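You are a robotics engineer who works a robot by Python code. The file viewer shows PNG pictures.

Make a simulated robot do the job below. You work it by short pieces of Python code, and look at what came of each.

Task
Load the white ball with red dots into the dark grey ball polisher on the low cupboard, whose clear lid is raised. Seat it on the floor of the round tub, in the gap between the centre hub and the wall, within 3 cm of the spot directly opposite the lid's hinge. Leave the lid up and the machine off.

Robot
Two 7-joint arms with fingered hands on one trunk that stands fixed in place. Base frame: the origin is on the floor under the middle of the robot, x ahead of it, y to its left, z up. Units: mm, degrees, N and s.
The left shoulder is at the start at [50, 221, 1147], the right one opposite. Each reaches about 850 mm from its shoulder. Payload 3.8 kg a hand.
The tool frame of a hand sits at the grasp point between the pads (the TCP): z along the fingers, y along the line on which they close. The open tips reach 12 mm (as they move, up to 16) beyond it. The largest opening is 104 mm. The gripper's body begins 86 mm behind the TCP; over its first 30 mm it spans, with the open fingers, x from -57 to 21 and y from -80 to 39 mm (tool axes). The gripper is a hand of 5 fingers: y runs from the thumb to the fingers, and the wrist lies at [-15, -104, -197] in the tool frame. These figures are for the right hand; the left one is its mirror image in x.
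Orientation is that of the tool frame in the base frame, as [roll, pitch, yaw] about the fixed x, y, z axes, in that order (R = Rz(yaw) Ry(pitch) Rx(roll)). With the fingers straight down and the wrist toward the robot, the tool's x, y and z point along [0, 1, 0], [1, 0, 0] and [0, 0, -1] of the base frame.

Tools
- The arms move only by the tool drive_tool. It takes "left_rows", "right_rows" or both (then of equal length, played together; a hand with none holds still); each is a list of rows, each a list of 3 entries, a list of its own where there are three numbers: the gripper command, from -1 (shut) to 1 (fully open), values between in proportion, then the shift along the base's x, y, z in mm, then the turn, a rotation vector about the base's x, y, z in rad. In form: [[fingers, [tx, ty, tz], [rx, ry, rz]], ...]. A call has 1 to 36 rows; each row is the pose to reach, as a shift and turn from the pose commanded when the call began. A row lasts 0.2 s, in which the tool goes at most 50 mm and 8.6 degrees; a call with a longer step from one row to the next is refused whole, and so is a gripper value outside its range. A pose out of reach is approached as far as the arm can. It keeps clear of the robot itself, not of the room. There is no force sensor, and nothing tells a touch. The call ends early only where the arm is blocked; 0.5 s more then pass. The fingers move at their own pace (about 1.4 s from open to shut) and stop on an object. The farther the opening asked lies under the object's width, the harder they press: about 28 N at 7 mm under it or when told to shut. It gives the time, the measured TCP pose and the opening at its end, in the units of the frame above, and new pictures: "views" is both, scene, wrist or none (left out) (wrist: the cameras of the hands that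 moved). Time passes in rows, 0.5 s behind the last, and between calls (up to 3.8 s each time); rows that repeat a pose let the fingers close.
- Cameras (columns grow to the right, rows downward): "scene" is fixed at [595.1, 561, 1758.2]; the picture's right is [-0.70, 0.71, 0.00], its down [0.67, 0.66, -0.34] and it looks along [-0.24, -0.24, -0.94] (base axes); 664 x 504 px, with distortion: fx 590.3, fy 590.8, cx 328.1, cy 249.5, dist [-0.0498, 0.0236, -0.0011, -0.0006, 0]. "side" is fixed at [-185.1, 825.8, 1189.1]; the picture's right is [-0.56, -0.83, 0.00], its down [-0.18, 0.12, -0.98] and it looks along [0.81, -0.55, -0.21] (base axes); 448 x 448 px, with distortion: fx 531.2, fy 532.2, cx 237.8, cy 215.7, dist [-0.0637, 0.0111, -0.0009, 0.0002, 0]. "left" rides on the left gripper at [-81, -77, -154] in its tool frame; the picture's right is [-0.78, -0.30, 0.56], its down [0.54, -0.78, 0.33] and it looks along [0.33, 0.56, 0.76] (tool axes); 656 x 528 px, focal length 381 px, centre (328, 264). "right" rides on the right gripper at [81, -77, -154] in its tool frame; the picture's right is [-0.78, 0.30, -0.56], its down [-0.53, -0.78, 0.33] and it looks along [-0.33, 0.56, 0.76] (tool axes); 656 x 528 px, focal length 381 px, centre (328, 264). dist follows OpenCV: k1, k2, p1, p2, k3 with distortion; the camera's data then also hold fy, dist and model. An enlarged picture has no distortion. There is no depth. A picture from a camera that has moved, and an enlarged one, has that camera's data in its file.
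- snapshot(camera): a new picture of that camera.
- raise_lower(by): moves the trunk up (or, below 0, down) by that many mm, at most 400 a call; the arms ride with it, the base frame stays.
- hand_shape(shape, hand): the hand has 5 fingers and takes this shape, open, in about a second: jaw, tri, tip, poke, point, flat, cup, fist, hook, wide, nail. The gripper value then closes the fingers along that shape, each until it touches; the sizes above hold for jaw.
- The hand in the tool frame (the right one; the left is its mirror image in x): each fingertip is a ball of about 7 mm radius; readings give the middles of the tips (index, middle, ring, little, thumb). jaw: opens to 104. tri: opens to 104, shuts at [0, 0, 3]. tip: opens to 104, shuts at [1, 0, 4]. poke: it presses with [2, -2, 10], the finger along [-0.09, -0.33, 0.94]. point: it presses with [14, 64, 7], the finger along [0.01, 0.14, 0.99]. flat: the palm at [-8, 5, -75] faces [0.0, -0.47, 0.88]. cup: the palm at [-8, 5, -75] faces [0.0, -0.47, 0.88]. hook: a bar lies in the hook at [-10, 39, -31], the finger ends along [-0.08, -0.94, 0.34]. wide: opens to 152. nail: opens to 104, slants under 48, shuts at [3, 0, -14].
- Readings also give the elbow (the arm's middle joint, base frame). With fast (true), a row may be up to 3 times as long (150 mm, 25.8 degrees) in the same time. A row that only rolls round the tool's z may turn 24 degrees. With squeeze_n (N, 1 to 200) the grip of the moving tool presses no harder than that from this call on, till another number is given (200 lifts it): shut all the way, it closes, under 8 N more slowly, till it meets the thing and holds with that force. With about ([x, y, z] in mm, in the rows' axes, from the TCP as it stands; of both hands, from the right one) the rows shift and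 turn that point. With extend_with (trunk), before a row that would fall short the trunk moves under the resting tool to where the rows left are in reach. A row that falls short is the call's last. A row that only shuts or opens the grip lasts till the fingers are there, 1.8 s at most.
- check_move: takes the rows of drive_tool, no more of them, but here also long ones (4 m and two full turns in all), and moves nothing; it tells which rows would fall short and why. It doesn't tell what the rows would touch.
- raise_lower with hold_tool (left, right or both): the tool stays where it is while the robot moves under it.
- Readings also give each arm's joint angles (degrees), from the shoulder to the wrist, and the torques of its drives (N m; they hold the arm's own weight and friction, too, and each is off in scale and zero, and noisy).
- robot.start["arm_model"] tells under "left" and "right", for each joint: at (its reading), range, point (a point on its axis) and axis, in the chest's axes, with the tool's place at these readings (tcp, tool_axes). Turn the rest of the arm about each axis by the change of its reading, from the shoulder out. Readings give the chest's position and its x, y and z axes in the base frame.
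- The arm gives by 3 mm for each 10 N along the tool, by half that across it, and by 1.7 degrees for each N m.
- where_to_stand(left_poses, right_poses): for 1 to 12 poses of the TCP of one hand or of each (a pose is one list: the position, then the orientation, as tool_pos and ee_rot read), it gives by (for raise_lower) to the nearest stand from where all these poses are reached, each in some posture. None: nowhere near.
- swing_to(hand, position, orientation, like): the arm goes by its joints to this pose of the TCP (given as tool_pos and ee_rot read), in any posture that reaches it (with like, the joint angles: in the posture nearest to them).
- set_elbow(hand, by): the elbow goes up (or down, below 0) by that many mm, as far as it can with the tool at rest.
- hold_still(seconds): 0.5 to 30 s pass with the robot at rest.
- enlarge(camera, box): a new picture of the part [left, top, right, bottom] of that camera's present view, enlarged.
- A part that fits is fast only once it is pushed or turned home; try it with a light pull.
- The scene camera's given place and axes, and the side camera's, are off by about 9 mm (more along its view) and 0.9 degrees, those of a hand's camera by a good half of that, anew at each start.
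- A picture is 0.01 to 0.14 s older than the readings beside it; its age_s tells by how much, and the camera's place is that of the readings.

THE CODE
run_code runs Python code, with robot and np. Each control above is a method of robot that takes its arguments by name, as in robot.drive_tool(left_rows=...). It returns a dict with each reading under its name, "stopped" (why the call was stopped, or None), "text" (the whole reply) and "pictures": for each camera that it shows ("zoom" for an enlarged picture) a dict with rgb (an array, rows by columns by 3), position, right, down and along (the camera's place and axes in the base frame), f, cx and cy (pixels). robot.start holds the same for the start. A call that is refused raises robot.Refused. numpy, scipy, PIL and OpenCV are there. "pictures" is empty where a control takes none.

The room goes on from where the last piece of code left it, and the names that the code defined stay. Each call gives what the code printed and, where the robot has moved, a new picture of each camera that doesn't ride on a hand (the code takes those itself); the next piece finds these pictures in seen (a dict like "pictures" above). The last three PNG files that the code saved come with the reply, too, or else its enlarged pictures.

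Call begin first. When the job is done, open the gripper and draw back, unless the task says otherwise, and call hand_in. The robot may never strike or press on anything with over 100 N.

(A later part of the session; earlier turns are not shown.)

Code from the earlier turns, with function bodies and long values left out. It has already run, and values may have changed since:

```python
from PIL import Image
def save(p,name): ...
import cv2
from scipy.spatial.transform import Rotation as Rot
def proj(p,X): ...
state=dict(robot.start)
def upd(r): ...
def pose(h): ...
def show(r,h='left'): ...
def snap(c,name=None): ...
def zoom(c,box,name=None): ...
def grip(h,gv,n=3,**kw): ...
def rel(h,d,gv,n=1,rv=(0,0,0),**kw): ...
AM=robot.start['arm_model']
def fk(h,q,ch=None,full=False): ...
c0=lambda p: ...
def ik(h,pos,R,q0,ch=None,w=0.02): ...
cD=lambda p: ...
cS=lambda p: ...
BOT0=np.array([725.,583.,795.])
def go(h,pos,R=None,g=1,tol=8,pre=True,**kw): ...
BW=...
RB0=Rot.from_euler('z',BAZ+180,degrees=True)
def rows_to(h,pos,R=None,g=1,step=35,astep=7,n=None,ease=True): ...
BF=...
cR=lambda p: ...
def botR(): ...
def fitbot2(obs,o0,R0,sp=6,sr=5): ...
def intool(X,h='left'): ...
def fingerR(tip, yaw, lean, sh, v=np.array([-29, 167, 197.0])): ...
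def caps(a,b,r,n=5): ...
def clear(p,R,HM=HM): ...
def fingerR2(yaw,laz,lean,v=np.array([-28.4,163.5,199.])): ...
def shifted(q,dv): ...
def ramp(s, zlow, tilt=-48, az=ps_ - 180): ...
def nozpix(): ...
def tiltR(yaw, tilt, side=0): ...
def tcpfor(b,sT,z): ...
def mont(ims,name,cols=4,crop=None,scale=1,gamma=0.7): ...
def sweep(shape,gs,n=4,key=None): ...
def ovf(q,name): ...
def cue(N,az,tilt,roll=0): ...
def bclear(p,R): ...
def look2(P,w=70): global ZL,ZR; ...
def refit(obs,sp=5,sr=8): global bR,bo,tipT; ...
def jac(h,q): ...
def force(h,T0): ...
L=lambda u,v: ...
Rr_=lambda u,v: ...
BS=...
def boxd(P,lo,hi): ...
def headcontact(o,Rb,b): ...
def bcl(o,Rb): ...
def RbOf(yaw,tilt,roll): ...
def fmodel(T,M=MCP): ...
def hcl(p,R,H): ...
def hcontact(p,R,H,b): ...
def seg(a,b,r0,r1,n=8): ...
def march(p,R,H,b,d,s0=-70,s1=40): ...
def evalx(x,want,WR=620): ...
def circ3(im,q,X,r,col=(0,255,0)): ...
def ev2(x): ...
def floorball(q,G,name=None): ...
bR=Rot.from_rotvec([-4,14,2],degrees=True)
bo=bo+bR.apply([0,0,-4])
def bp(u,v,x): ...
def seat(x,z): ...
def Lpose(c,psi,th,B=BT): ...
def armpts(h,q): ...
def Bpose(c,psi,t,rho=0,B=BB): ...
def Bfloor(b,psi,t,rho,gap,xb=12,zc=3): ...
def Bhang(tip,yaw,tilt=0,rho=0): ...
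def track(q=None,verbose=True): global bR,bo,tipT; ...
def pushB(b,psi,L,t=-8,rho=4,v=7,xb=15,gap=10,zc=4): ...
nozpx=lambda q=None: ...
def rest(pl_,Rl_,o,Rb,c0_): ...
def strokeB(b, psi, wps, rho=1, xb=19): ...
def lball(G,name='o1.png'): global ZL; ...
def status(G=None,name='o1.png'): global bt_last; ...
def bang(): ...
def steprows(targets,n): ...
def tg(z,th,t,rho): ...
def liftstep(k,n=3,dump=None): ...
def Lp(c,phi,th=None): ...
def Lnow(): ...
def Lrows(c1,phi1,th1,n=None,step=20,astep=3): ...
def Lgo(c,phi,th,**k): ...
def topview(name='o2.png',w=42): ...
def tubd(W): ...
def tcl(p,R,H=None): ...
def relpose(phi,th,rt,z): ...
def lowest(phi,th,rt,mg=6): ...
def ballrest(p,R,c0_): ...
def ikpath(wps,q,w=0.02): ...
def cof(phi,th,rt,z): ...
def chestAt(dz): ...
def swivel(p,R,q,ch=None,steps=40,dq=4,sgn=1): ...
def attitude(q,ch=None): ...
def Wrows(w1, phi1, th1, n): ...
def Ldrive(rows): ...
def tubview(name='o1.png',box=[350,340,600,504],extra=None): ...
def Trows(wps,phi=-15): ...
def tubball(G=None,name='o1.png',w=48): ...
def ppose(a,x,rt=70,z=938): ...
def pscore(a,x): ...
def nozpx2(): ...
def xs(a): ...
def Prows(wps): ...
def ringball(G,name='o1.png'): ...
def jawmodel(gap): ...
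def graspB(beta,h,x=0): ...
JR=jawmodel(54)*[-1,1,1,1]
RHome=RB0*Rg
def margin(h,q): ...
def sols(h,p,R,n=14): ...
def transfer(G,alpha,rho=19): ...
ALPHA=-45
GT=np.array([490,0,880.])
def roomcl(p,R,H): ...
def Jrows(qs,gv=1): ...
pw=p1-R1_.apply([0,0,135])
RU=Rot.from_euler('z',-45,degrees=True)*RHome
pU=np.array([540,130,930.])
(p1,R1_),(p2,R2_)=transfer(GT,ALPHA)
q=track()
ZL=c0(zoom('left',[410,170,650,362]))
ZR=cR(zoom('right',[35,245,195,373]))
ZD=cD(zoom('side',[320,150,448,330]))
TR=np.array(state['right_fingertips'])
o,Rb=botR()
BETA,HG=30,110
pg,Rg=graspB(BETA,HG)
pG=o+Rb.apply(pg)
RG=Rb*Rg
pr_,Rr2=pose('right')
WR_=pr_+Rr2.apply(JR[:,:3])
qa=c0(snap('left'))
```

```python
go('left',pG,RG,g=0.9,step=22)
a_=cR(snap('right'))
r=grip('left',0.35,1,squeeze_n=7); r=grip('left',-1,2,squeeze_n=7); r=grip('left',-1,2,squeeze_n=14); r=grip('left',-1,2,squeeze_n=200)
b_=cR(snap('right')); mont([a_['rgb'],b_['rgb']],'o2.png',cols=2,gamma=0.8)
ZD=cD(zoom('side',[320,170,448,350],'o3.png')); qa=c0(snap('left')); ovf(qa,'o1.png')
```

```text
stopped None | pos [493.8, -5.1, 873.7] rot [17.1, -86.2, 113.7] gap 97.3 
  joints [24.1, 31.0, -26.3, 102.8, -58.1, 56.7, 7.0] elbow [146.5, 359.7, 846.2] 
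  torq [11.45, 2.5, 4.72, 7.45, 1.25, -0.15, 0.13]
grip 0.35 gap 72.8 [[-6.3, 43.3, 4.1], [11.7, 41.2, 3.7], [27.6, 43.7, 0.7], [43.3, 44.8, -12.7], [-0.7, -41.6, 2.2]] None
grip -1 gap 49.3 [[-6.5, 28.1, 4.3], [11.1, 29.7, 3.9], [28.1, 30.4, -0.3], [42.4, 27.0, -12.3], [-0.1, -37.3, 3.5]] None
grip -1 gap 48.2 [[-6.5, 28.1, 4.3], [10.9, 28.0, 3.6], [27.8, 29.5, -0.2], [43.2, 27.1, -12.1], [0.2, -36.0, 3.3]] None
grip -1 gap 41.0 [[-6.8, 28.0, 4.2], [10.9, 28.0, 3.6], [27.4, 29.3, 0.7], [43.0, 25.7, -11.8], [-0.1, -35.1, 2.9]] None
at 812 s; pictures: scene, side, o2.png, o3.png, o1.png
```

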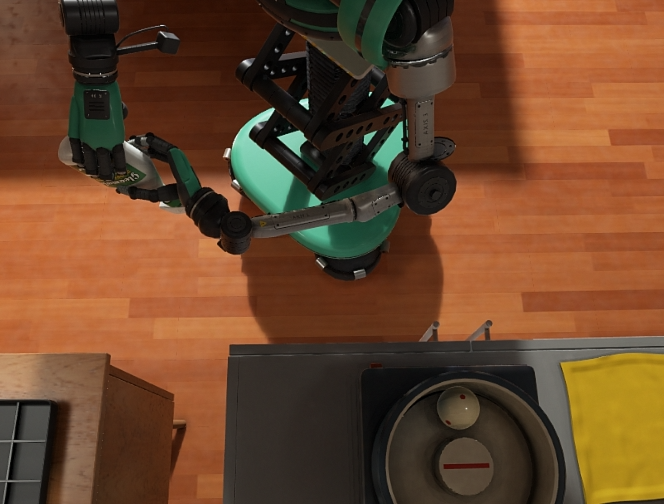

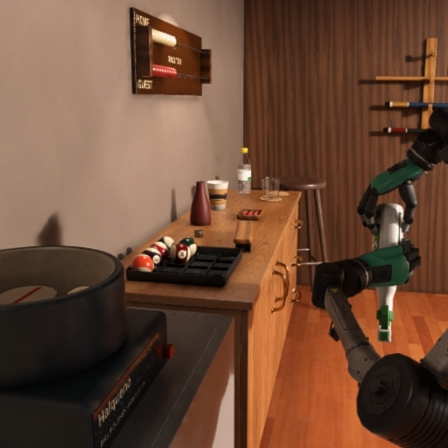

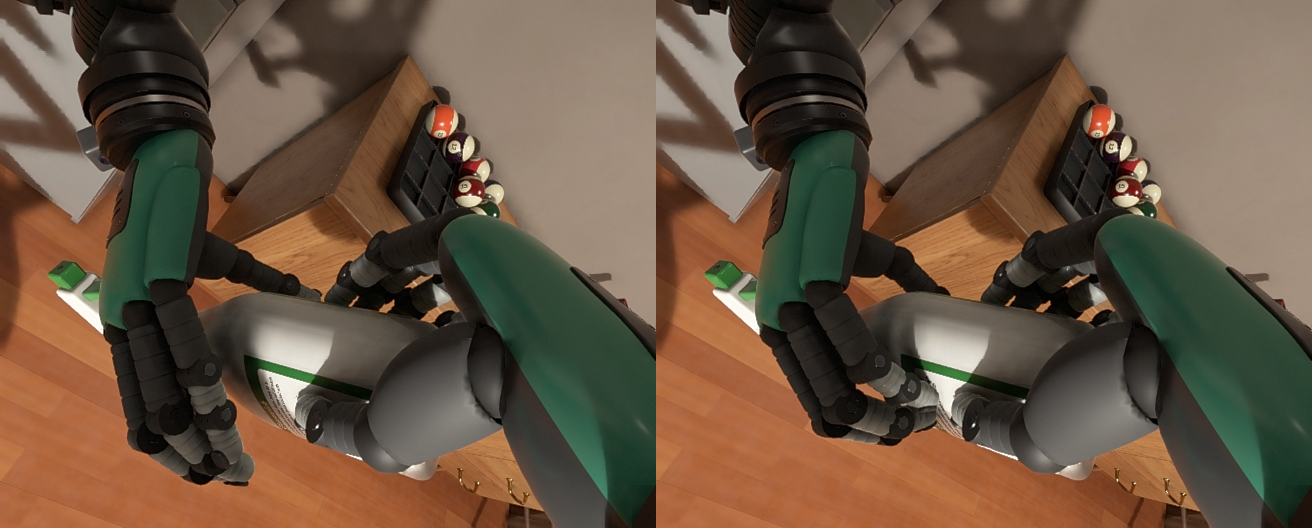

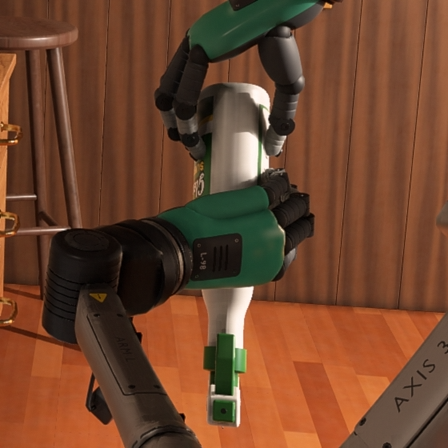

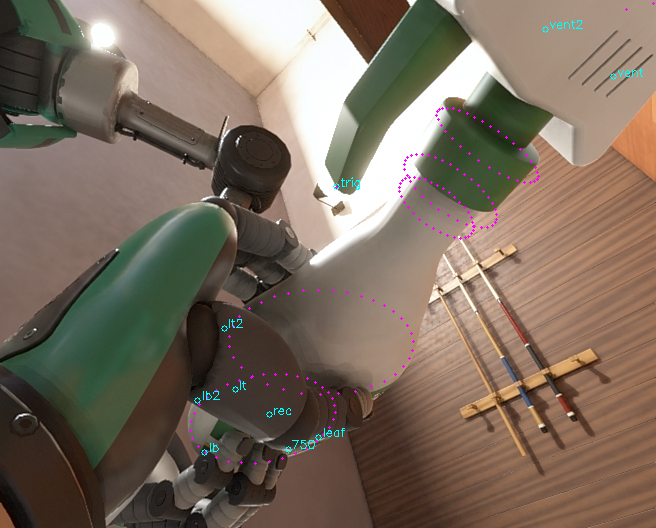

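```python
o,Rb=botR(); p,R=pose('left'); boL=R.inv().apply(o-p); bRL=R.inv()*Rb
a_=snap('left')
r=grip('right',-1,2,squeeze_n=6); b_=snap('left')
r=grip('right',0.75,2); c_=snap('left')
p,R=pose('right'); go('right',p-R.apply([0,0,85]),R,g=0.75,step=20)
p,R=pose('right'); go('right',[430,-260,1000],R,g=0.75,step=28)
d_=c0(snap('left')); print(state['left_fingertips'])
mont([a_['rgb'],b_['rgb'],c_['rgb'],d_['rgb']],'o1.png',cols=2,gamma=0.8,scale=0.8)
```

```text
grip -1 gap 43.1 [[7.1, 27.7, 3.9], [-10.0, 30.3, 3.9], [-29.2, 29.4, 0.1], [-43.1, 27.5, -12.0], [0.9, -30.3, 2.7]] None
grip 0.75 gap 92.1 [[5.2, 52.8, 4.1], [-11.5, 52.5, 4.3], [-28.1, 52.7, 0.5], [-42.7, 52.1, -16.9], [-0.7, -52.9, 3.1]] None
stopped None | pos [482.3, 17.3, 1026.8] rot [-177.1, 10.7, 138.3] gap 92.1 
  joints [86.8, 20.3, -51.2, 110.4, 59.7, -100.4, 21.5] elbow [346.3, -300.4, 1037.6] 
  torq [14.49, -1.14, 6.35, 1.03, -0.5, 0.72, 0.08]
stopped None | pos [428.5, -257.9, 996.9] rot [-177.2, 10.6, 138.4] gap 92.1 
  joints [42.4, 80.3, -6.9, 130.8, 92.1, -78.8, -6.5] elbow [121.8, -505.8, 1062.9] 
  torq [8.06, 7.07, 6.18, -0.71, -0.26, 0.86, 0.08]
[[-4.8, 27.5, 4.6], [10.3, 27.8, 3.4], [27.2, 28.4, 0.3], [43.3, 25.5, -11.9], [1.4, -35.4, 2.8]]
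at 820 s; pictures: scene, side, o1.png
```

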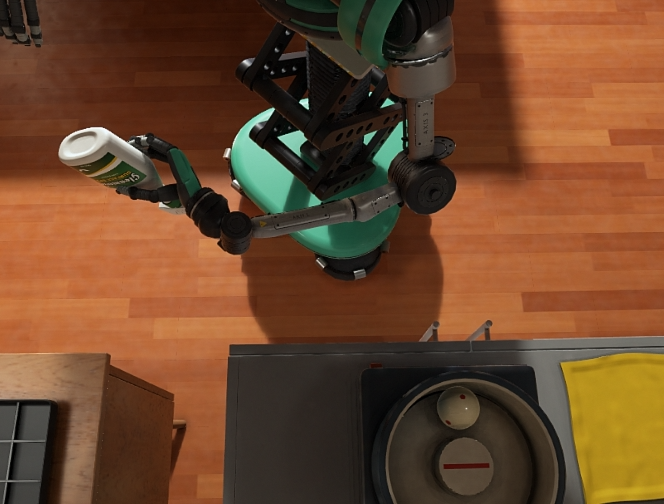

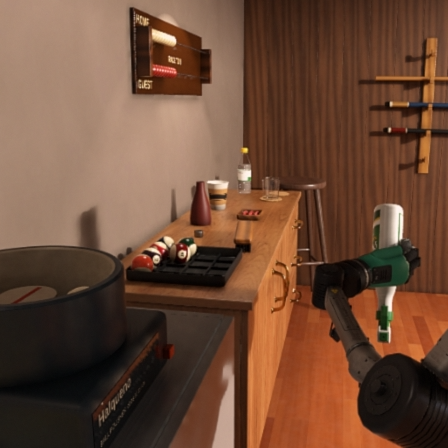

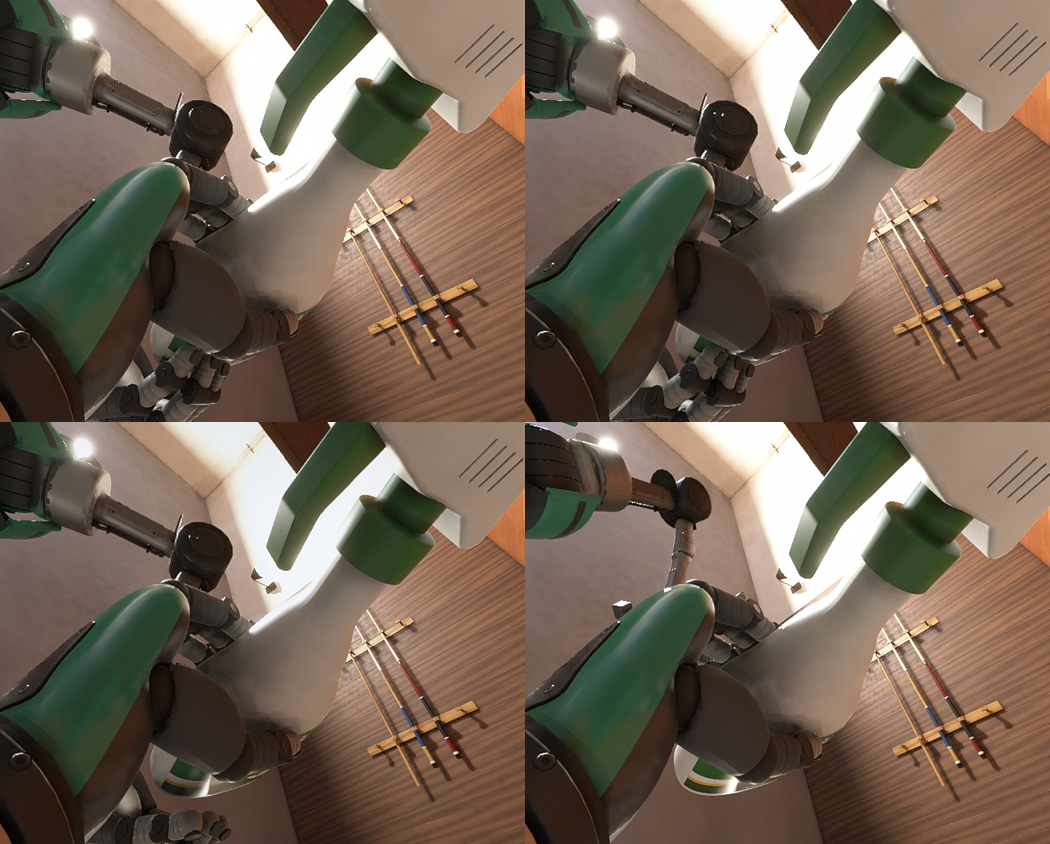

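```python
import inspect
print(pose('left'), boL, bRL.as_matrix())
```

```text
(array([493. ,  -4.5, 871.6]), Rotation.from_matrix(array([[-0.02, -0.76,  0.65],
                            [ 0.06, -0.65, -0.75],
                            [ 1.  ,  0.02,  0.06]]))) [94.51 -2.18 54.95] [[ 0.5  -0.   -0.87]
 [-0.   -1.    0.  ]
 [-0.87  0.   -0.5 ]]
at 820 s; pictures: none, as the robot has not moved
```

```python
print(state['left_joint angles'],state['left_finger_gap'],state['left_fingertips'])
print(np.array(AM['left']['range']))
print(BS.shape if hasattr(BS,'shape') else type(BS), BF.keys())
print(np.round(BS,0) if hasattr(BS,'shape') and len(BS)<40 else '')
print({k:np.round(v,1).tolist() for k,v in BF.items()})
RHome=RB0*bRL.inv(); pHome=BOT0-RHome.apply(boL)
print(pHome,RHome.as_euler('xyz',degrees=True),RHome.as_matrix().round(2))
a=snap('left','l.png'); b=snap('scene','s.png'); c=snap('side','d.png')
```

```text
[23.9, 30.9, -26.3, 102.6, -58.1, 56.7, 6.9] 40.8 [[-4.8, 27.5, 4.6], [10.3, 27.8, 3.4], [27.2, 28.4, 0.3], [43.3, 25.5, -11.9], [1.4, -35.4, 2.8]]
[[ -66.  170.]
 [ -23.  147.]
 [-147.  147.]
 [   2.  144.]
 [-164.  164.]
 [-115.  115.]
 [-172.  172.]]
(311, 3) dict_keys(['noz', 'sf', 'sb', 'trig', '750', 'leaf', 'rec', 'lt', 'lb', 'lt2', 'lb2', 'vent', 'vent2'])

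{'noz': [60.0, -0.8, 261.5], 'sf': [42.0, -0.8, 274.4], 'sb': [-24.3, -0.8, 270.1], 'trig': [42.0, -0.3, 202.2], '750': [-2.5, 27.0, 15.9], 'leaf': [-21.6, 26.0, 23.5], 'rec': [0.0, 0.0, 4.0], 'lt': [49.7, 15.4, 99.7], 'lb': [46.7, 15.9, 10.0], 'lt2': [49.7, -15.4, 99.7], 'lb2': [46.7, -15.9, 10.0], 'vent': [-5.0, 13.0, 255.2], 'vent2': [-5.0, -13.0, 255.2]}
[723.95 584.68 904.33] [ 179.78   59.95 -155.28] [[-0.45 -0.42  0.78]
 [-0.21  0.91  0.37]
 [-0.87  0.   -0.5 ]]
at 820 s; pictures: l.png, s.png, d.png
```

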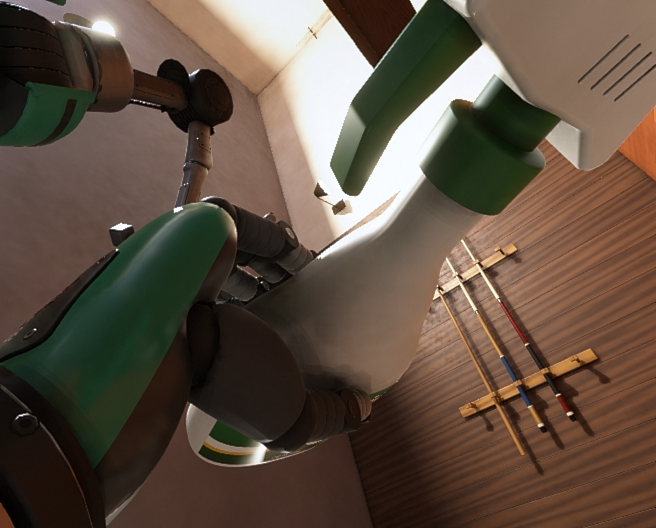

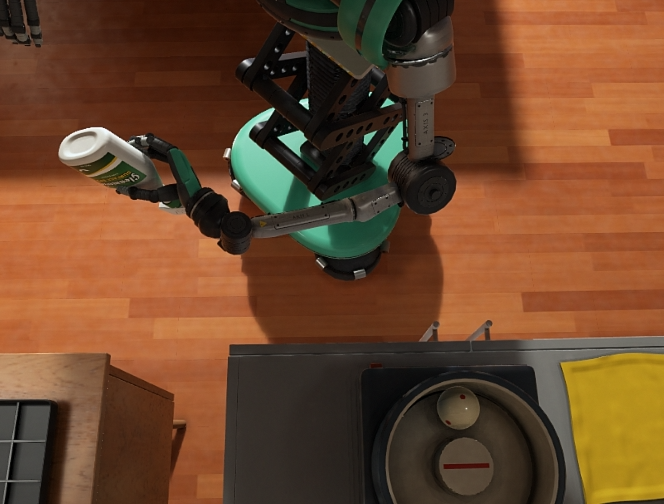

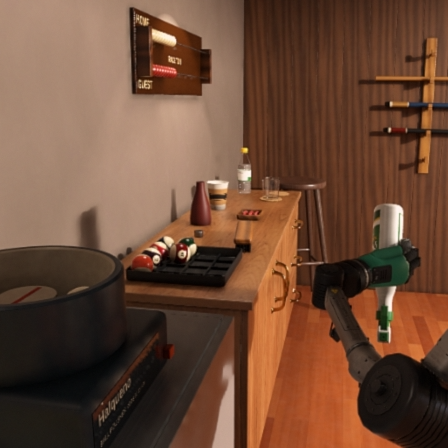

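```python
q0=np.array(state['left_joint angles'])
Bt=boL+bRL.apply(BS); HB=np.vstack([jawmodel(41),np.c_[Bt,np.full(len(Bt),3)]])
def segd(P,a,b):
    t=np.clip((P-a)@(b-a)/((b-a)@(b-a)),0,1); return np.linalg.norm(P-(a+t[:,None]*(b-a)),axis=1).min()
def rep(qs):
    for q in qs:
        p,R_,P=fk('left',q,full=True); R=Rot.from_matrix(R_); W=p+R.apply(Bt)
        print(q.round().astype(int).tolist(),p.round(),'zb',(R*bRL).apply([0,0,1]).round(2),'zt',R_[:,2].round(2),roomcl(p,R,HB),'zmin',W[:,2].min().round(),'fa',round(segd(W,P[3],P[5])),'ua',round(segd(W,P[1],P[3])),'elb',P[3].round(),'wr',P[5].round())
for pU,az in (([600,200,1020],-45),([620,300,1020],-30),([640,380,1020],-20)):
    RU=Rot.from_euler('z',az,degrees=True)*RHome
    for q in sols('left',np.array(pU,float),RU,8)[:4]: print(pU,q.round(),round(margin('left',q)))
for q in sols('left',pHome,RHome,8)[:4]: print('home',q.round(),round(margin('left',q)))
```

```text
[600, 200, 1020] [ 35.  -3. -10. 126. -28. -88.  87.] 18
[600, 200, 1020] [ 33. -14.  -6. 126. -33. -82.  78.] 9
[600, 200, 1020] [  84.   57.  -68.  126. -161.   93.  -30.] 3
[600, 200, 1020] [ 33. -20.  -3. 126. -36. -79.  73.] 3
[620, 300, 1020] [ 39.   0.  -2. 119. 147.  87. -89.] 17
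[620, 300, 1020] [ 45.  32. -19. 119. -12. -98. 118.] 17
[620, 300, 1020] [ 47.  36. -22. 119.  -8. -99. 122.] 16
[620, 300, 1020] [ 40. -18.   7. 119. -43. -77.  78.] 5
[640, 380, 1020] [ 44.   6.   3. 110. -35. -85.  96.] 29
[640, 380, 1020] [ 44.  22.  -7. 110. -23. -92. 109.] 23
[640, 380, 1020] [ 44.   1.   6. 110. 142.  82. -88.] 22
[640, 380, 1020] [ 45.  -1.   7. 110. 141.  82. -89.] 22
home [ 61.  26.  -7.  53. -34. -66. 133.] 39
home [ 62.  14.  15.  53. 127.  58. -56.] 37
home [ 67.   3.  37.  53. 107.  49. -62.] 26
home [ 68.   3.  38.  53. -74. -48. 118.] 26
at 820 s; pictures: none, as the robot has not moved
```

```python
p0,R0=pose('left')
qa,e1,e2=ik('left',np.array([500,60,1000.]),R0,q0); print(qa.round(),e1,e2)
RU=Rot.from_euler('z',-20,degrees=True)*RHome; pU=np.array([640,380,1020.])
qb1=ik('left',pU,RU,np.array([44,22,-7,110,-23,-92,109.]))[0]; qb2=ik('left',pU,RU,np.array([44,6,3,110,142,82,-88.]))[0]
for qb in (qb1,qb2):
    print('---'); rep([qa+(qb-qa)*s for s in np.linspace(0,1,11)])
```

```text
[ 31.  42. -17. 112. -51.  58.  24.] 0.0021663696591402897 0.0012830455818563207
---
[31, 42, -17, 112, -51, 58, 24] [ 500.   60. 1000.] zb [-0.31  0.32 -0.89] zt [ 0.65 -0.75  0.06] (160, 191, 407) zmin 847.0 fa 162 ua 348 elb [168. 410. 891.] wr [ 450.  278. 1001.]
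[32, 40, -16, 112, -49, 43, 32] [ 548.   76. 1045.] zb [-0.48  0.05 -0.87] zt [ 0.8  -0.59  0.09] (183, 195, 411) zmin 892.0 fa 162 ua 365 elb [175. 402. 888.] wr [ 453.  276. 1011.]
[34, 38, -15, 112, -46, 28, 41] [ 589.  104. 1083.] zb [-0.6  -0.24 -0.77] zt [ 0.9  -0.43  0.09] (208, 199, 415) zmin 946.0 fa 162 ua 385 elb [183. 394. 885.] wr [ 457.  273. 1022.]
[35, 36, -14, 111, -43, 13, 49] [ 624.  142. 1113.] zb [-0.64 -0.51 -0.57] zt [ 0.96 -0.28  0.05] (217, 203, 418) zmin 1005.0 fa 162 ua 405 elb [190. 387. 883.] wr [ 460.  271. 1033.]
[36, 34, -13, 111, -40, -2, 58] [ 651.  187. 1131.] zb [-0.63 -0.72 -0.3 ] zt [ 0.99 -0.16 -0.02] (227, 207, 420) zmin 1066.0 fa 162 ua 428 elb [197. 379. 881.] wr [ 462.  270. 1043.]
[38, 32, -12, 111, -37, -17, 66] [ 669.  233. 1137.] zb [-0.56 -0.83  0.01] zt [ 0.99 -0.07 -0.1 ] (236, 212, 423) zmin 1105.0 fa 162 ua 450 elb [204. 370. 880.] wr [ 465.  268. 1054.]
[39, 30, -11, 111, -34, -32, 75] [ 680.  278. 1131.] zb [-0.46 -0.82  0.33] zt [ 0.98 -0.01 -0.18] (246, 217, 425) zmin 1068.0 fa 162 ua 469 elb [212. 362. 879.] wr [ 466.  266. 1064.]
[40, 28, -10, 111, -32, -47, 83] [ 682.  317. 1114.] zb [-0.33 -0.72  0.61] zt [ 0.96  0.02 -0.26] (222, 171, 426) zmin 1025.0 fa 162 ua 472 elb [219. 354. 879.] wr [ 468.  265. 1075.]
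[42, 26, -9, 110, -29, -62, 92] [ 676.  349. 1087.] zb [-0.21 -0.52  0.83] zt [ 0.94  0.05 -0.34] (180, 141, 428) zmin 983.0 fa 162 ua 440 elb [226. 345. 879.] wr [ 469.  263. 1085.]
[43, 24, -8, 110, -26, -77, 100] [ 662.  370. 1055.] zb [-0.09 -0.27  0.96] zt [ 0.91  0.06 -0.42] (142, 133, 429) zmin 945.0 fa 162 ua 398 elb [233. 336. 880.] wr [ 471.  262. 1095.]
[45, 22, -7, 110, -23, -92, 109] [ 640.  380. 1020.] zb [-0. -0.  1.] zt [ 0.86  0.07 -0.5 ] (112, 113, 430) zmin 915.0 fa 162 ua 353 elb [240. 328. 881.] wr [ 471.  260. 1106.]
---
[31, 42, -17, 112, -51, 58, 24] [ 500.   60. 1000.] zb [-0.31  0.32 -0.89] zt [ 0.65 -0.75  0.06] (160, 191, 407) zmin 847.0 fa 162 ua 348 elb [168. 410. 891.] wr [ 450.  278. 1001.]
[32, 38, -15, 112, -32, 61, 13] [ 472.   63. 1088.] zb [-0.2   0.05 -0.98] zt [ 0.53 -0.76  0.37] (200, 197, 392) zmin 926.0 fa 162 ua 342 elb [177. 395. 883.] wr [ 454.  274. 1014.]
[33, 34, -12, 112, -12, 63, 2] [ 447.   99. 1170.] zb [-0.12 -0.29 -0.95] zt [ 0.42 -0.62  0.66] (213, 202, 374) zmin 1002.0 fa 162 ua 335 elb [186. 380. 876.] wr [ 458.  271. 1027.]
[35, 30, -10, 111, 7, 66, -9] [ 431.  163. 1234.] zb [-0.08 -0.62 -0.78] zt [ 0.34 -0.35  0.88] (224, 208, 362) zmin 1072.0 fa 162 ua 328 elb [195. 364. 870.] wr [ 461.  268. 1039.]
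[36, 26, -8, 111, 27, 69, -20] [ 427.  245. 1271.] zb [-0.1  -0.87 -0.49] zt [0.31 0.01 0.95] (235, 213, 360) zmin 1140.0 fa 162 ua 327 elb [204. 347. 865.] wr [ 464.  266. 1051.]
[37, 22, -6, 111, 46, 71, -31] [ 438.  331. 1274.] zb [-0.14 -0.98 -0.12] zt [0.35 0.36 0.86] (245, 217, 369) zmin 1197.0 fa 162 ua 337 elb [213. 330. 862.] wr [ 466.  265. 1062.]
[39, 19, -4, 111, 66, 74, -42] [ 466.  405. 1246.] zb [-0.19 -0.94  0.27] zt [0.46 0.62 0.63] (254, 192, 390) zmin 1169.0 fa 162 ua 361 elb [221. 313. 860.] wr [ 467.  264. 1073.]
[40, 15, -2, 111, 85, 76, -53] [ 506.  453. 1194.] zb [-0.21 -0.76  0.61] zt [0.6  0.73 0.31] (262, 113, 422) zmin 1091.0 fa 162 ua 394 elb [229. 295. 859.] wr [ 469.  263. 1082.]
[41, 11, 0, 110, 104, 79, -64] [ 554.  465. 1129.] zb [-0.19 -0.5   0.84] zt [ 0.75  0.66 -0.03] (212, 46, 428) zmin 1015.0 fa 162 ua 400 elb [236. 277. 859.] wr [ 470.  262. 1091.]
[43, 7, 2, 110, 124, 81, -75] [ 602.  440. 1067.] zb [-0.11 -0.23  0.97] zt [ 0.85  0.43 -0.32] (151, 57, 429) zmin 954.0 fa 162 ua 385 elb [243. 259. 861.] wr [ 471.  261. 1099.]
[44, 3, 5, 110, 143, 84, -86] [ 640.  380. 1020.] zb [ 0. -0.  1.] zt [ 0.86  0.07 -0.5 ] (112, 113, 430) zmin 915.0 fa 162 ua 368 elb [249. 240. 863.] wr [ 471.  261. 1106.]
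at 820 s; pictures: none, as the robot has not moved
```

```python
go('left',[500,60,1000],None,-1,step=25)
qa=np.array(state['left_joint angles']); print(qa,state['left_finger_gap'])
s=np.arange(1,37)/36; a=0.12; f=np.where(s<a,s*s/(2*a),np.where(s>1-a,1-a-(1-s)**2/(2*a),s-a/2))/(1-a)
qs=[qa+(qb1-qa)*k for k in f]
rows=Jrows(qs,-1)
print([round(np.degrees(np.linalg.norm(r[2]))) for r in rows])
print(robot.check_move(left_rows=rows)['text'])
```

```text
stopped None | pos [500.8, 60.5, 1002.9] rot [18.9, -86.0, 111.9] gap 40.8 
  joints [30.9, 41.1, -16.0, 112.1, -51.7, 58.9, 24.1] elbow [171.8, 407.3, 890.3] 
  torq [16.13, 3.77, 7.91, 7.42, 2.94, -1.08, -0.36]
[ 30.9  41.1 -16.  112.1 -51.7  58.9  24.1] 40.8
[1, 3, 6, 11, 17, 23, 29, 35, 41, 47, 53, 59, 65, 72, 78, 84, 90, 96, 102, 109, 115, 121, 127, 133, 139, 145, 151, 157, 163, 169, 175, 180, 175, 172, 170, 169]
left hand would fall short: row 32, 33, 34 (row 32: the arm is stretched; short by 8.0 mm and 207.0 degrees; another posture of the arm reaches the last pose; with extend_with the robot looks for a place from which the rows are in reach)
left fingertips at the last pose, as now bent (base frame): [[644.0, 408.0, 1020.0], [636.0, 407.0, 1007.0], [624.0, 406.0, 995.0], [606.0, 402.0, 987.0], [646.0, 344.0, 1016.0]]
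at 822 s; pictures: scene, side
```

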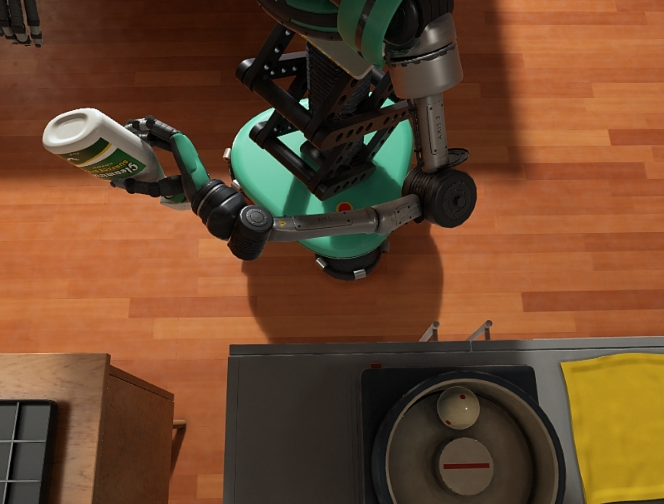

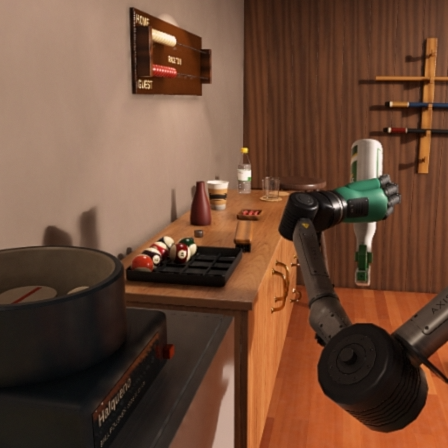

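```python
def ease(n,a=0.15):
    s=np.arange(1,n+1)/n; return np.where(s<a,s*s/(2*a),np.where(s>1-a,1-a-(1-s)**2/(2*a),s-a/2))/(1-a)
qs=[qa+(qb1-qa)*0.68*k for k in ease(30)]
rows=Jrows(qs,-1)
t=robot.check_move(left_rows=rows)['text']; print(t)
if 'every row' in t.split('\n')[0]:
    r=upd(robot.drive_tool(left_rows=rows)); show(r,'left'); print(qs[-1].round())
    snap('left','l.png')
```

```text
every row is in reach
left fingertips at the last pose, as now bent (base frame): [[692.0, 321.0, 1142.0], [690.0, 333.0, 1135.0], [684.0, 348.0, 1127.0], [670.0, 360.0, 1119.0], [678.0, 291.0, 1087.0]]
stopped None | pos [682.4, 311.2, 1117.4] rot [106.6, 30.2, 99.4] gap 40.5 
  joints [38.7, 18.6, -3.5, 110.9, -30.6, -39.3, 70.1] elbow [216.7, 312.1, 860.0] 
  torq [21.29, 4.89, 3.71, 10.18, -1.49, 2.29, 0.21]
[ 40.  28. -10. 111. -32. -44.  82.]
at 829 s; pictures: scene, side, l.png
```

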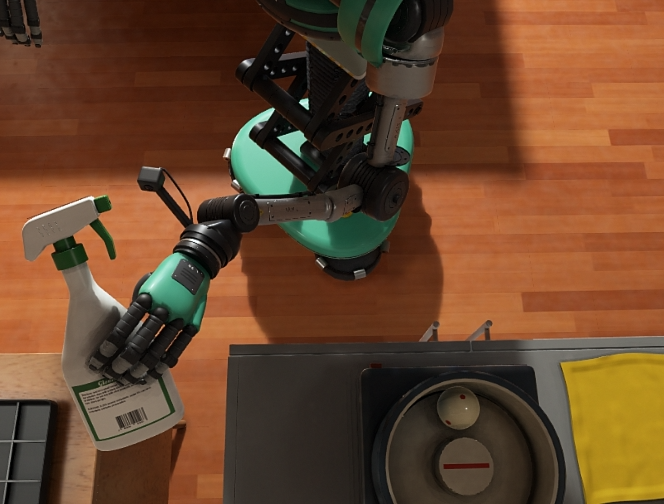

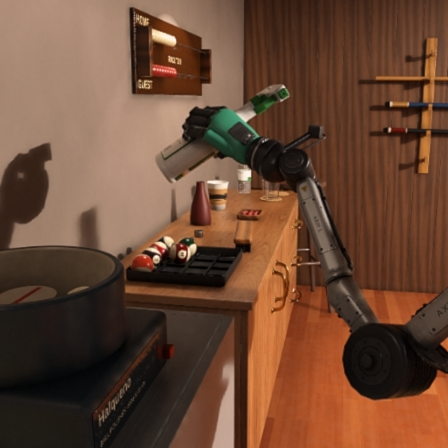

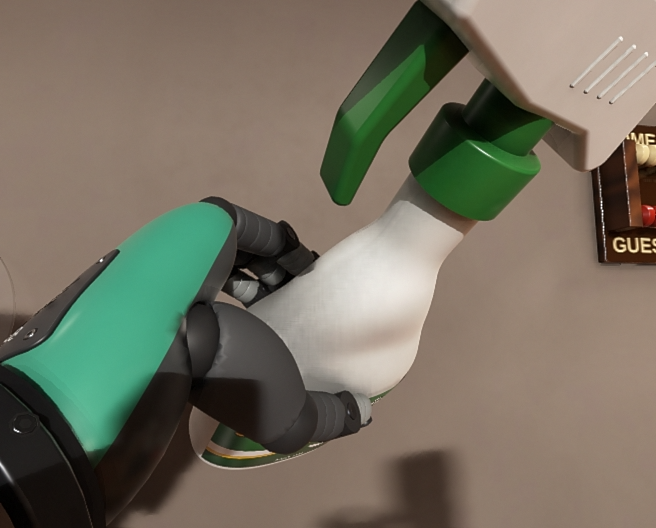

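```python
go('left',pU,RU,-1,step=20,astep=5)
qL=snap('left','l.png'); qS=snap('scene'); qD=snap('side')
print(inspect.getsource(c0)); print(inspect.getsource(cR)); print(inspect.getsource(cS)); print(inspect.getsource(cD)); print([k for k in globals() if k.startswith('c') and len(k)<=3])
```

```text
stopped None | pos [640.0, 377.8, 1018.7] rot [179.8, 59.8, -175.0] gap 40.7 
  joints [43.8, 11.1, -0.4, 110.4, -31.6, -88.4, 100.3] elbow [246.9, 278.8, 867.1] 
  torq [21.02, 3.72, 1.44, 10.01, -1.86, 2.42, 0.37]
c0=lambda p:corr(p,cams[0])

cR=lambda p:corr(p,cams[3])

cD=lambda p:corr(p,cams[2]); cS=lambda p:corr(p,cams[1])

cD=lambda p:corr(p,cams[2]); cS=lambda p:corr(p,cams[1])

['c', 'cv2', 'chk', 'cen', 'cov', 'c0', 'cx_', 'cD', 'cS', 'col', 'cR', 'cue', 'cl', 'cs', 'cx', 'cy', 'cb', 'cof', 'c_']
at 833 s; pictures: scene, side, l.png
```

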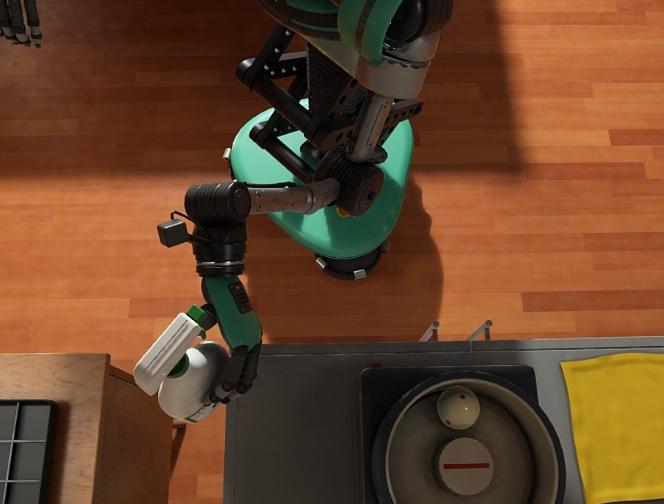

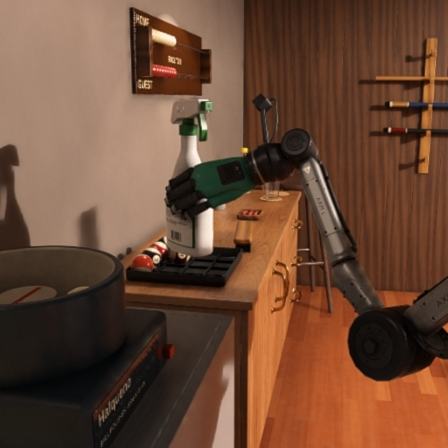

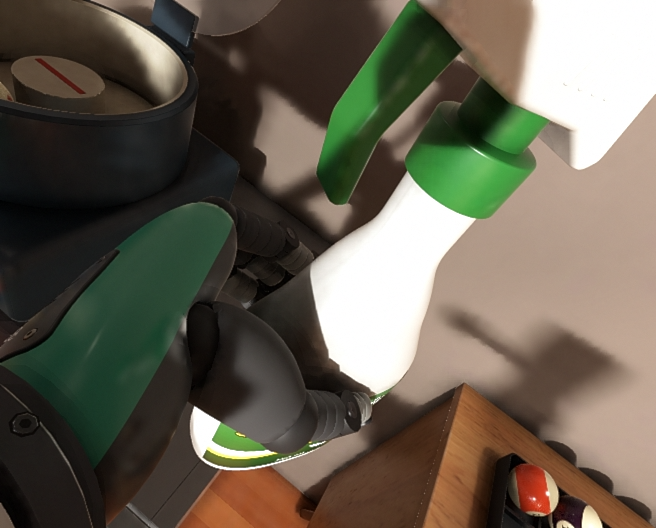

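```python
def botL():
    p,R=pose('left'); return p+R.apply(boL),R*bRL
def ovL(q,name,o=None,Rb=None,g=0.8):
    if o is None: o,Rb=botL()
    im=np.clip(255*(q['rgb']/255.)**g,0,255).astype(np.uint8)
    for u,w in proj(q,o+Rb.apply(BW)):
        if abs(u)<3000 and abs(w)<3000: cv2.circle(im,(int(round(u)),int(round(w))),1,(255,0,255),-1)
    for k,v in BF.items():
        u,w=proj(q,o+Rb.apply(v))[0]
        if abs(u)<2000 and abs(w)<2000: cv2.circle(im,(int(round(u)),int(round(w))),3,(0,255,255),1); cv2.putText(im,k,(int(u)+4,int(w)),0,0.4,(0,255,255))
    Image.fromarray(im).save(name)
zS=zoom('scene',[110,285,270,445]); zD=zoom('side',[110,90,280,260])
ovL(c0(qL),'a.png'); ovL(cS(zS),'b.png'); ovL(cD(zD),'c.png')
```

```text
at 833 s; pictures: a.png, b.png, c.png
```

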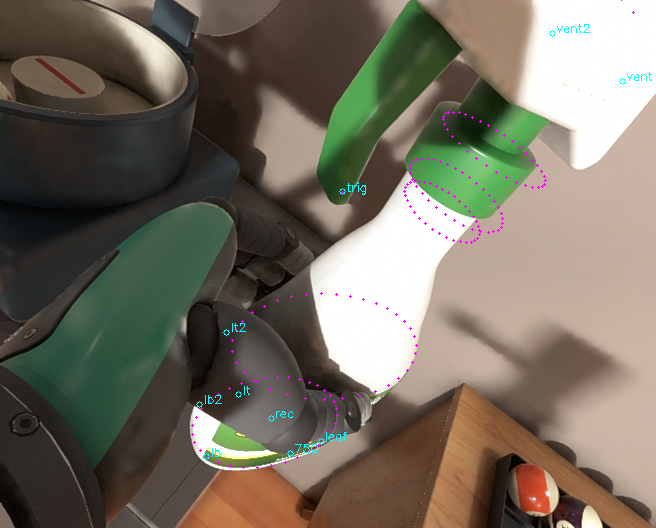

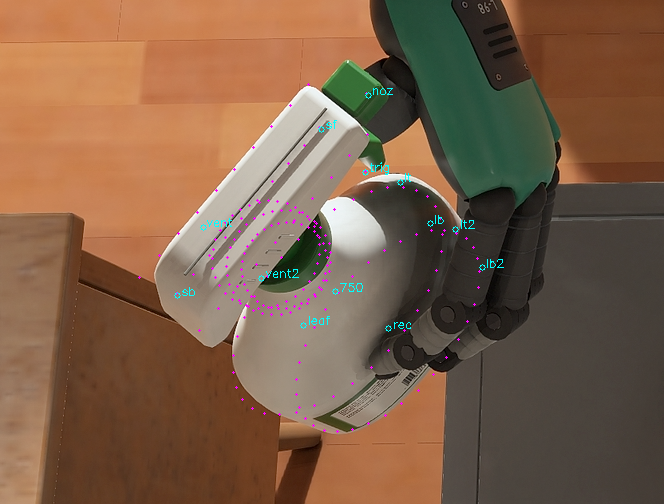

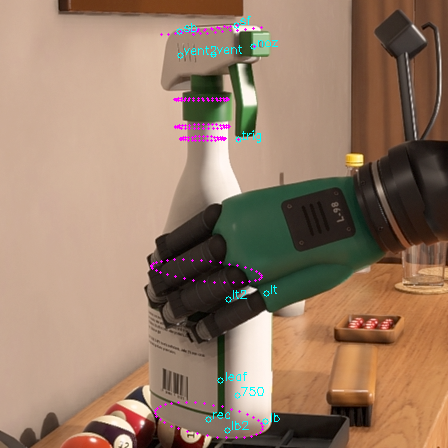

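```python
for dz in (90,45,0):
    q=ik('left',pHome+[0,0,dz],RHome,np.array([61,20,-5,60,-35,-66,125.]))[0]; rep([q])
go('left',[690,500,1000],Rot.from_euler('z',-6,degrees=True)*RHome,-1,step=20,astep=5)
qL=snap('left'); 
im=np.clip(255*(qL['rgb']/255.)**0.6,0,255).astype(np.uint8)
for u,w in proj(c0(qL),BOT0+RB0.apply(BW)):
    if abs(u)<3000 and abs(w)<3000: cv2.circle(im,(int(round(u)),int(round(w))),1,(255,0,255),-1)
Image.fromarray(im).save('a.png')
save(robot.start['pictures']['side'],'b.png')
```

```text
[67, 24, -2, 58, -35, -71, 121] [724. 585. 994.] zb [-0. -0.  1.] zt [ 0.78  0.37 -0.5 ] (86, 15, 564) zmin 889.0 fa 162 ua 432 elb [306. 341. 968.] wr [ 606.  415. 1080.]
[63, 24, -2, 57, -36, -68, 126] [724. 585. 949.] zb [-0. -0.  1.] zt [ 0.78  0.37 -0.5 ] (41, 7, 564) zmin 844.0 fa 162 ua 441 elb [297. 340. 951.] wr [ 606.  415. 1035.]
[61, 24, -3, 54, -37, -64, 131] [724. 585. 904.] zb [0. 0. 1.] zt [ 0.78  0.37 -0.5 ] (-4, 7, 564) zmin 799.0 fa 162 ua 449 elb [290. 337. 939.] wr [606. 415. 990.]
stopped None | pos [689.7, 501.5, 1000.0] rot [-179.9, 59.9, -161.1] gap 40.7 
  joints [54.9, 15.9, 4.4, 83.9, -37.0, -78.9, 110.1] elbow [282.6, 300.4, 908.3] 
  torq [24.87, 6.0, 0.59, 11.78, -2.28, 2.13, 0.27]
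at 835 s; pictures: scene, side, a.png, b.png
```

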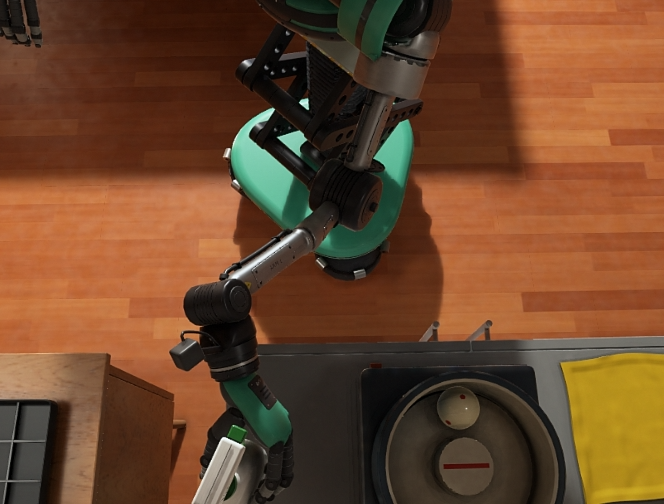

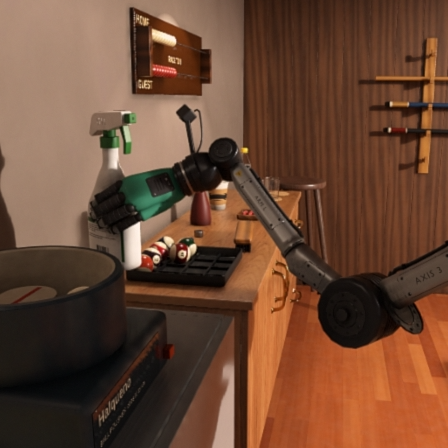

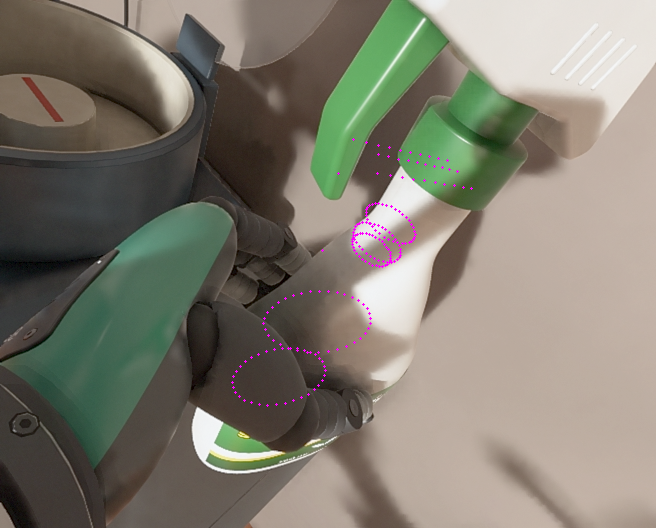

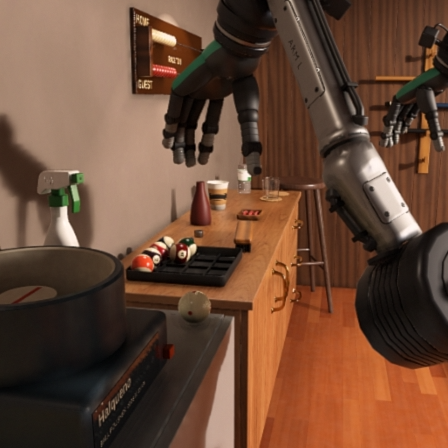

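```python
go('left',pHome+[0,0,70],RHome,-1,step=25,astep=5)
go('left',pHome+[0,0,22],RHome,-1,step=15,astep=5)
T0=np.array(state['left_joint torques'])
qL=snap('left'); zD=zoom('side',[10,140,130,260]); 
ovL(c0(qL),'a.png',g=0.6); ovL(cD(zD),'b.png')
```

```text
stopped None | pos [725.4, 583.9, 974.5] rot [179.7, 60.0, -155.3] gap 40.7 
  joints [66.0, 20.6, 4.0, 57.6, -40.6, -68.0, 120.5] elbow [307.0, 328.0, 957.0] 
  torq [26.35, 7.41, 0.44, 12.92, -2.43, 1.78, 0.24]
stopped None | pos [723.2, 585.4, 928.3] rot [179.7, 60.0, -155.3] gap 40.7 
  joints [61.8, 20.2, 4.4, 56.1, -41.9, -64.6, 125.2] elbow [297.7, 322.3, 942.6] 
  torq [26.44, 7.52, 0.45, 13.18, -2.67, 1.83, 0.37]
at 839 s; pictures: scene, side, a.png, b.png
```

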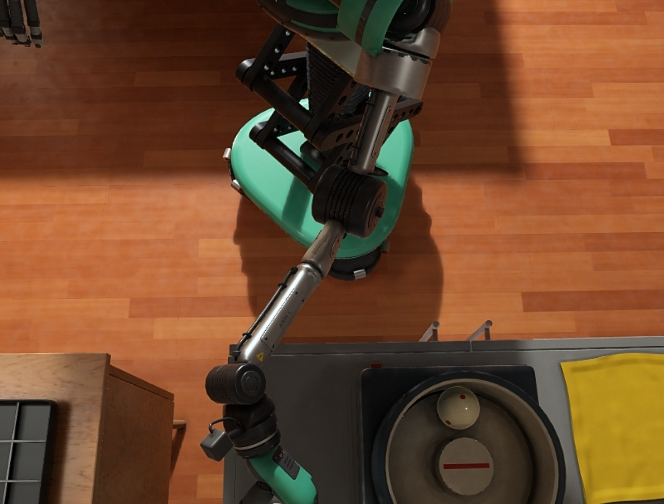

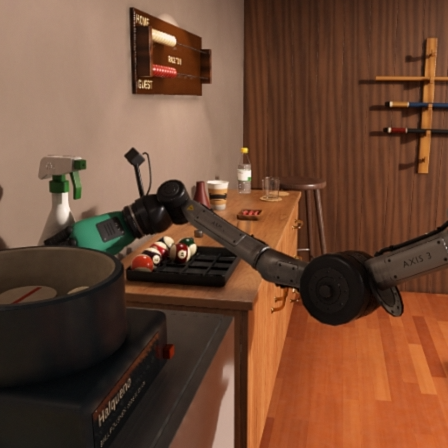

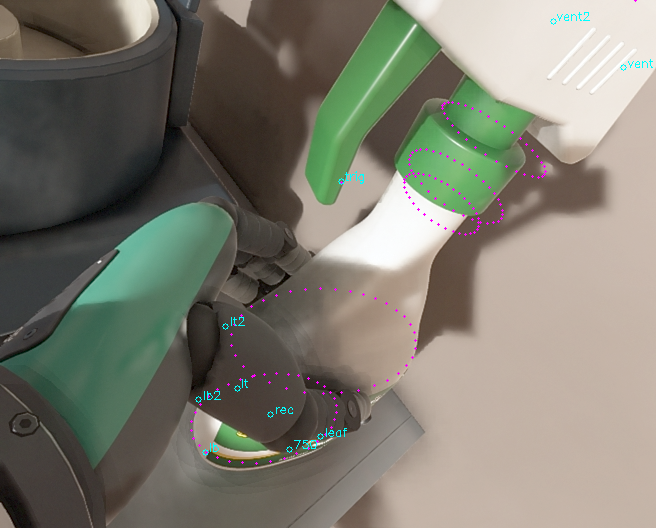

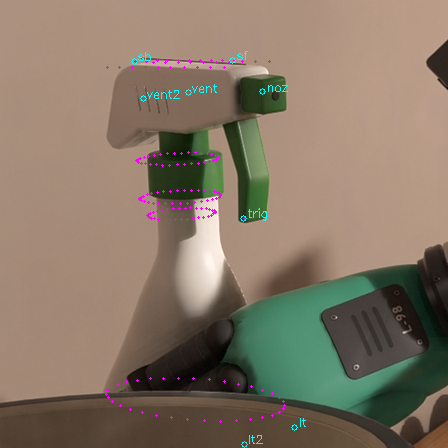

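```python
o,Rb=botL()
obs=[(c0(qL),'trig',328,193,1.5),(c0(qL),'vent',592,57,1.5),(c0(qL),'lb',209,454,2.5),(cD(zD),'noz',275,96,2.5),(cD(zD),'trig',252,218,2.5),(cD(zD),'vent2',153,99,2.5)]
o2,Rb2=fitbot2(obs,o,Rb); print(o2,Rb2.apply([0,0,1]),Rb2.as_euler('xyz',degrees=True))
p,R=pose('left'); boL=R.inv().apply(o2-p); bRL=R.inv()*Rb2
RHome=RB0*bRL.inv(); pHome=BOT0-RHome.apply(boL); print(pHome,np.degrees((RHome*R.inv()).as_rotvec()))
if np.degrees((RHome*R.inv()).magnitude())<6:
    go('left',pHome+[0,0,12],RHome,-1,step=6,astep=2)
    rel('left',[0,0,-2],-1,2); T0=np.array(state['left_joint torques'])
    for i in range(7):
        rel('left',[0,0,-3],-1,2); F=force('left',T0); print('   bottom',botL()[0].round(1),'F',F)
        if F[2]>5: break
    qL=snap('left'); ovL(c0(qL),'a.png',g=0.6)
```

```text
res [1.2 1.2 0.4 0.5 0.9 0.9 0.4 1. ]
[724.81 585.79 818.26] [-0.03 -0.01  1.  ] [   0.31    1.78 -150.03]
[726.7  583.65 905.03] [-0.55  1.72 -4.97]
stopped None | pos [727.4, 582.7, 914.4] rot [179.6, 58.2, -160.5] gap 40.1 
  joints [59.5, 21.1, 5.7, 58.1, -36.9, -61.3, 119.4] elbow [288.9, 330.2, 932.7] 
  torq [26.11, 9.07, 0.74, 13.38, -2.23, 2.03, 0.3]
stopped None | pos [726.7, 583.1, 914.3] rot [179.7, 58.4, -160.5] gap 39.7 
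  joints [59.5, 21.1, 5.7, 58.0, -37.0, -61.1, 119.5] elbow [288.9, 330.2, 932.7] 
  torq [25.8, 9.01, 0.98, 13.17, -2.25, 1.85, 0.3]
stopped None | pos [726.9, 583.4, 912.1] rot [179.5, 58.4, -160.7] gap 39.7 
  joints [59.3, 21.0, 5.7, 57.8, -37.2, -60.8, 119.8] elbow [289.5, 330.5, 930.6] 
  torq [25.25, 9.22, 1.19, 12.82, -2.21, 1.88, 0.32]
   bottom [725.6 582.8 802.1] F [-0.6 -0.9  0.9]
stopped None | pos [727.3, 583.3, 906.9] rot [179.5, 58.4, -160.6] gap 39.7 
  joints [59.2, 21.0, 5.6, 57.2, -37.4, -60.4, 120.4] elbow [286.9, 328.4, 928.5] 
  torq [26.75, 8.18, 0.69, 12.82, -2.43, 1.95, 0.42]
   bottom [726.  582.7 796.9] F [-3.3 -0.5  0.1]
stopped None | pos [726.8, 583.3, 906.2] rot [179.7, 58.4, -160.4] gap 39.7 
  joints [59.1, 21.0, 5.6, 57.0, -37.5, -60.2, 120.6] elbow [286.9, 328.4, 928.5] 
  torq [26.54, 7.98, 0.5, 12.64, -2.4, 1.85, 0.38]
   bottom [725.5 582.5 796.2] F [-3.1 -0.1  0.5]
stopped None | pos [726.0, 584.0, 903.8] rot [179.7, 58.4, -160.4] gap 39.7 
  joints [58.8, 21.0, 5.7, 57.2, -37.6, -60.1, 120.8] elbow [286.0, 331.5, 927.3] 
  torq [25.22, 7.66, 0.83, 12.5, -2.3, 1.8, 0.34]
   bottom [724.7 583.2 793.8] F [-0.7  1.   1.3]
stopped None | pos [727.0, 581.9, 902.4] rot [179.3, 58.6, -160.8] gap 40.2 
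  joints [58.6, 20.9, 5.6, 57.1, -37.8, -59.8, 121.2] elbow [286.0, 331.5, 927.3] 
  torq [20.72, 5.94, 0.82, 9.09, -1.33, 0.89, 0.18]
   bottom [726.  581.6 792.4] F [-1.4  0.8  8.3]
at 845 s; pictures: scene, side, a.png
```

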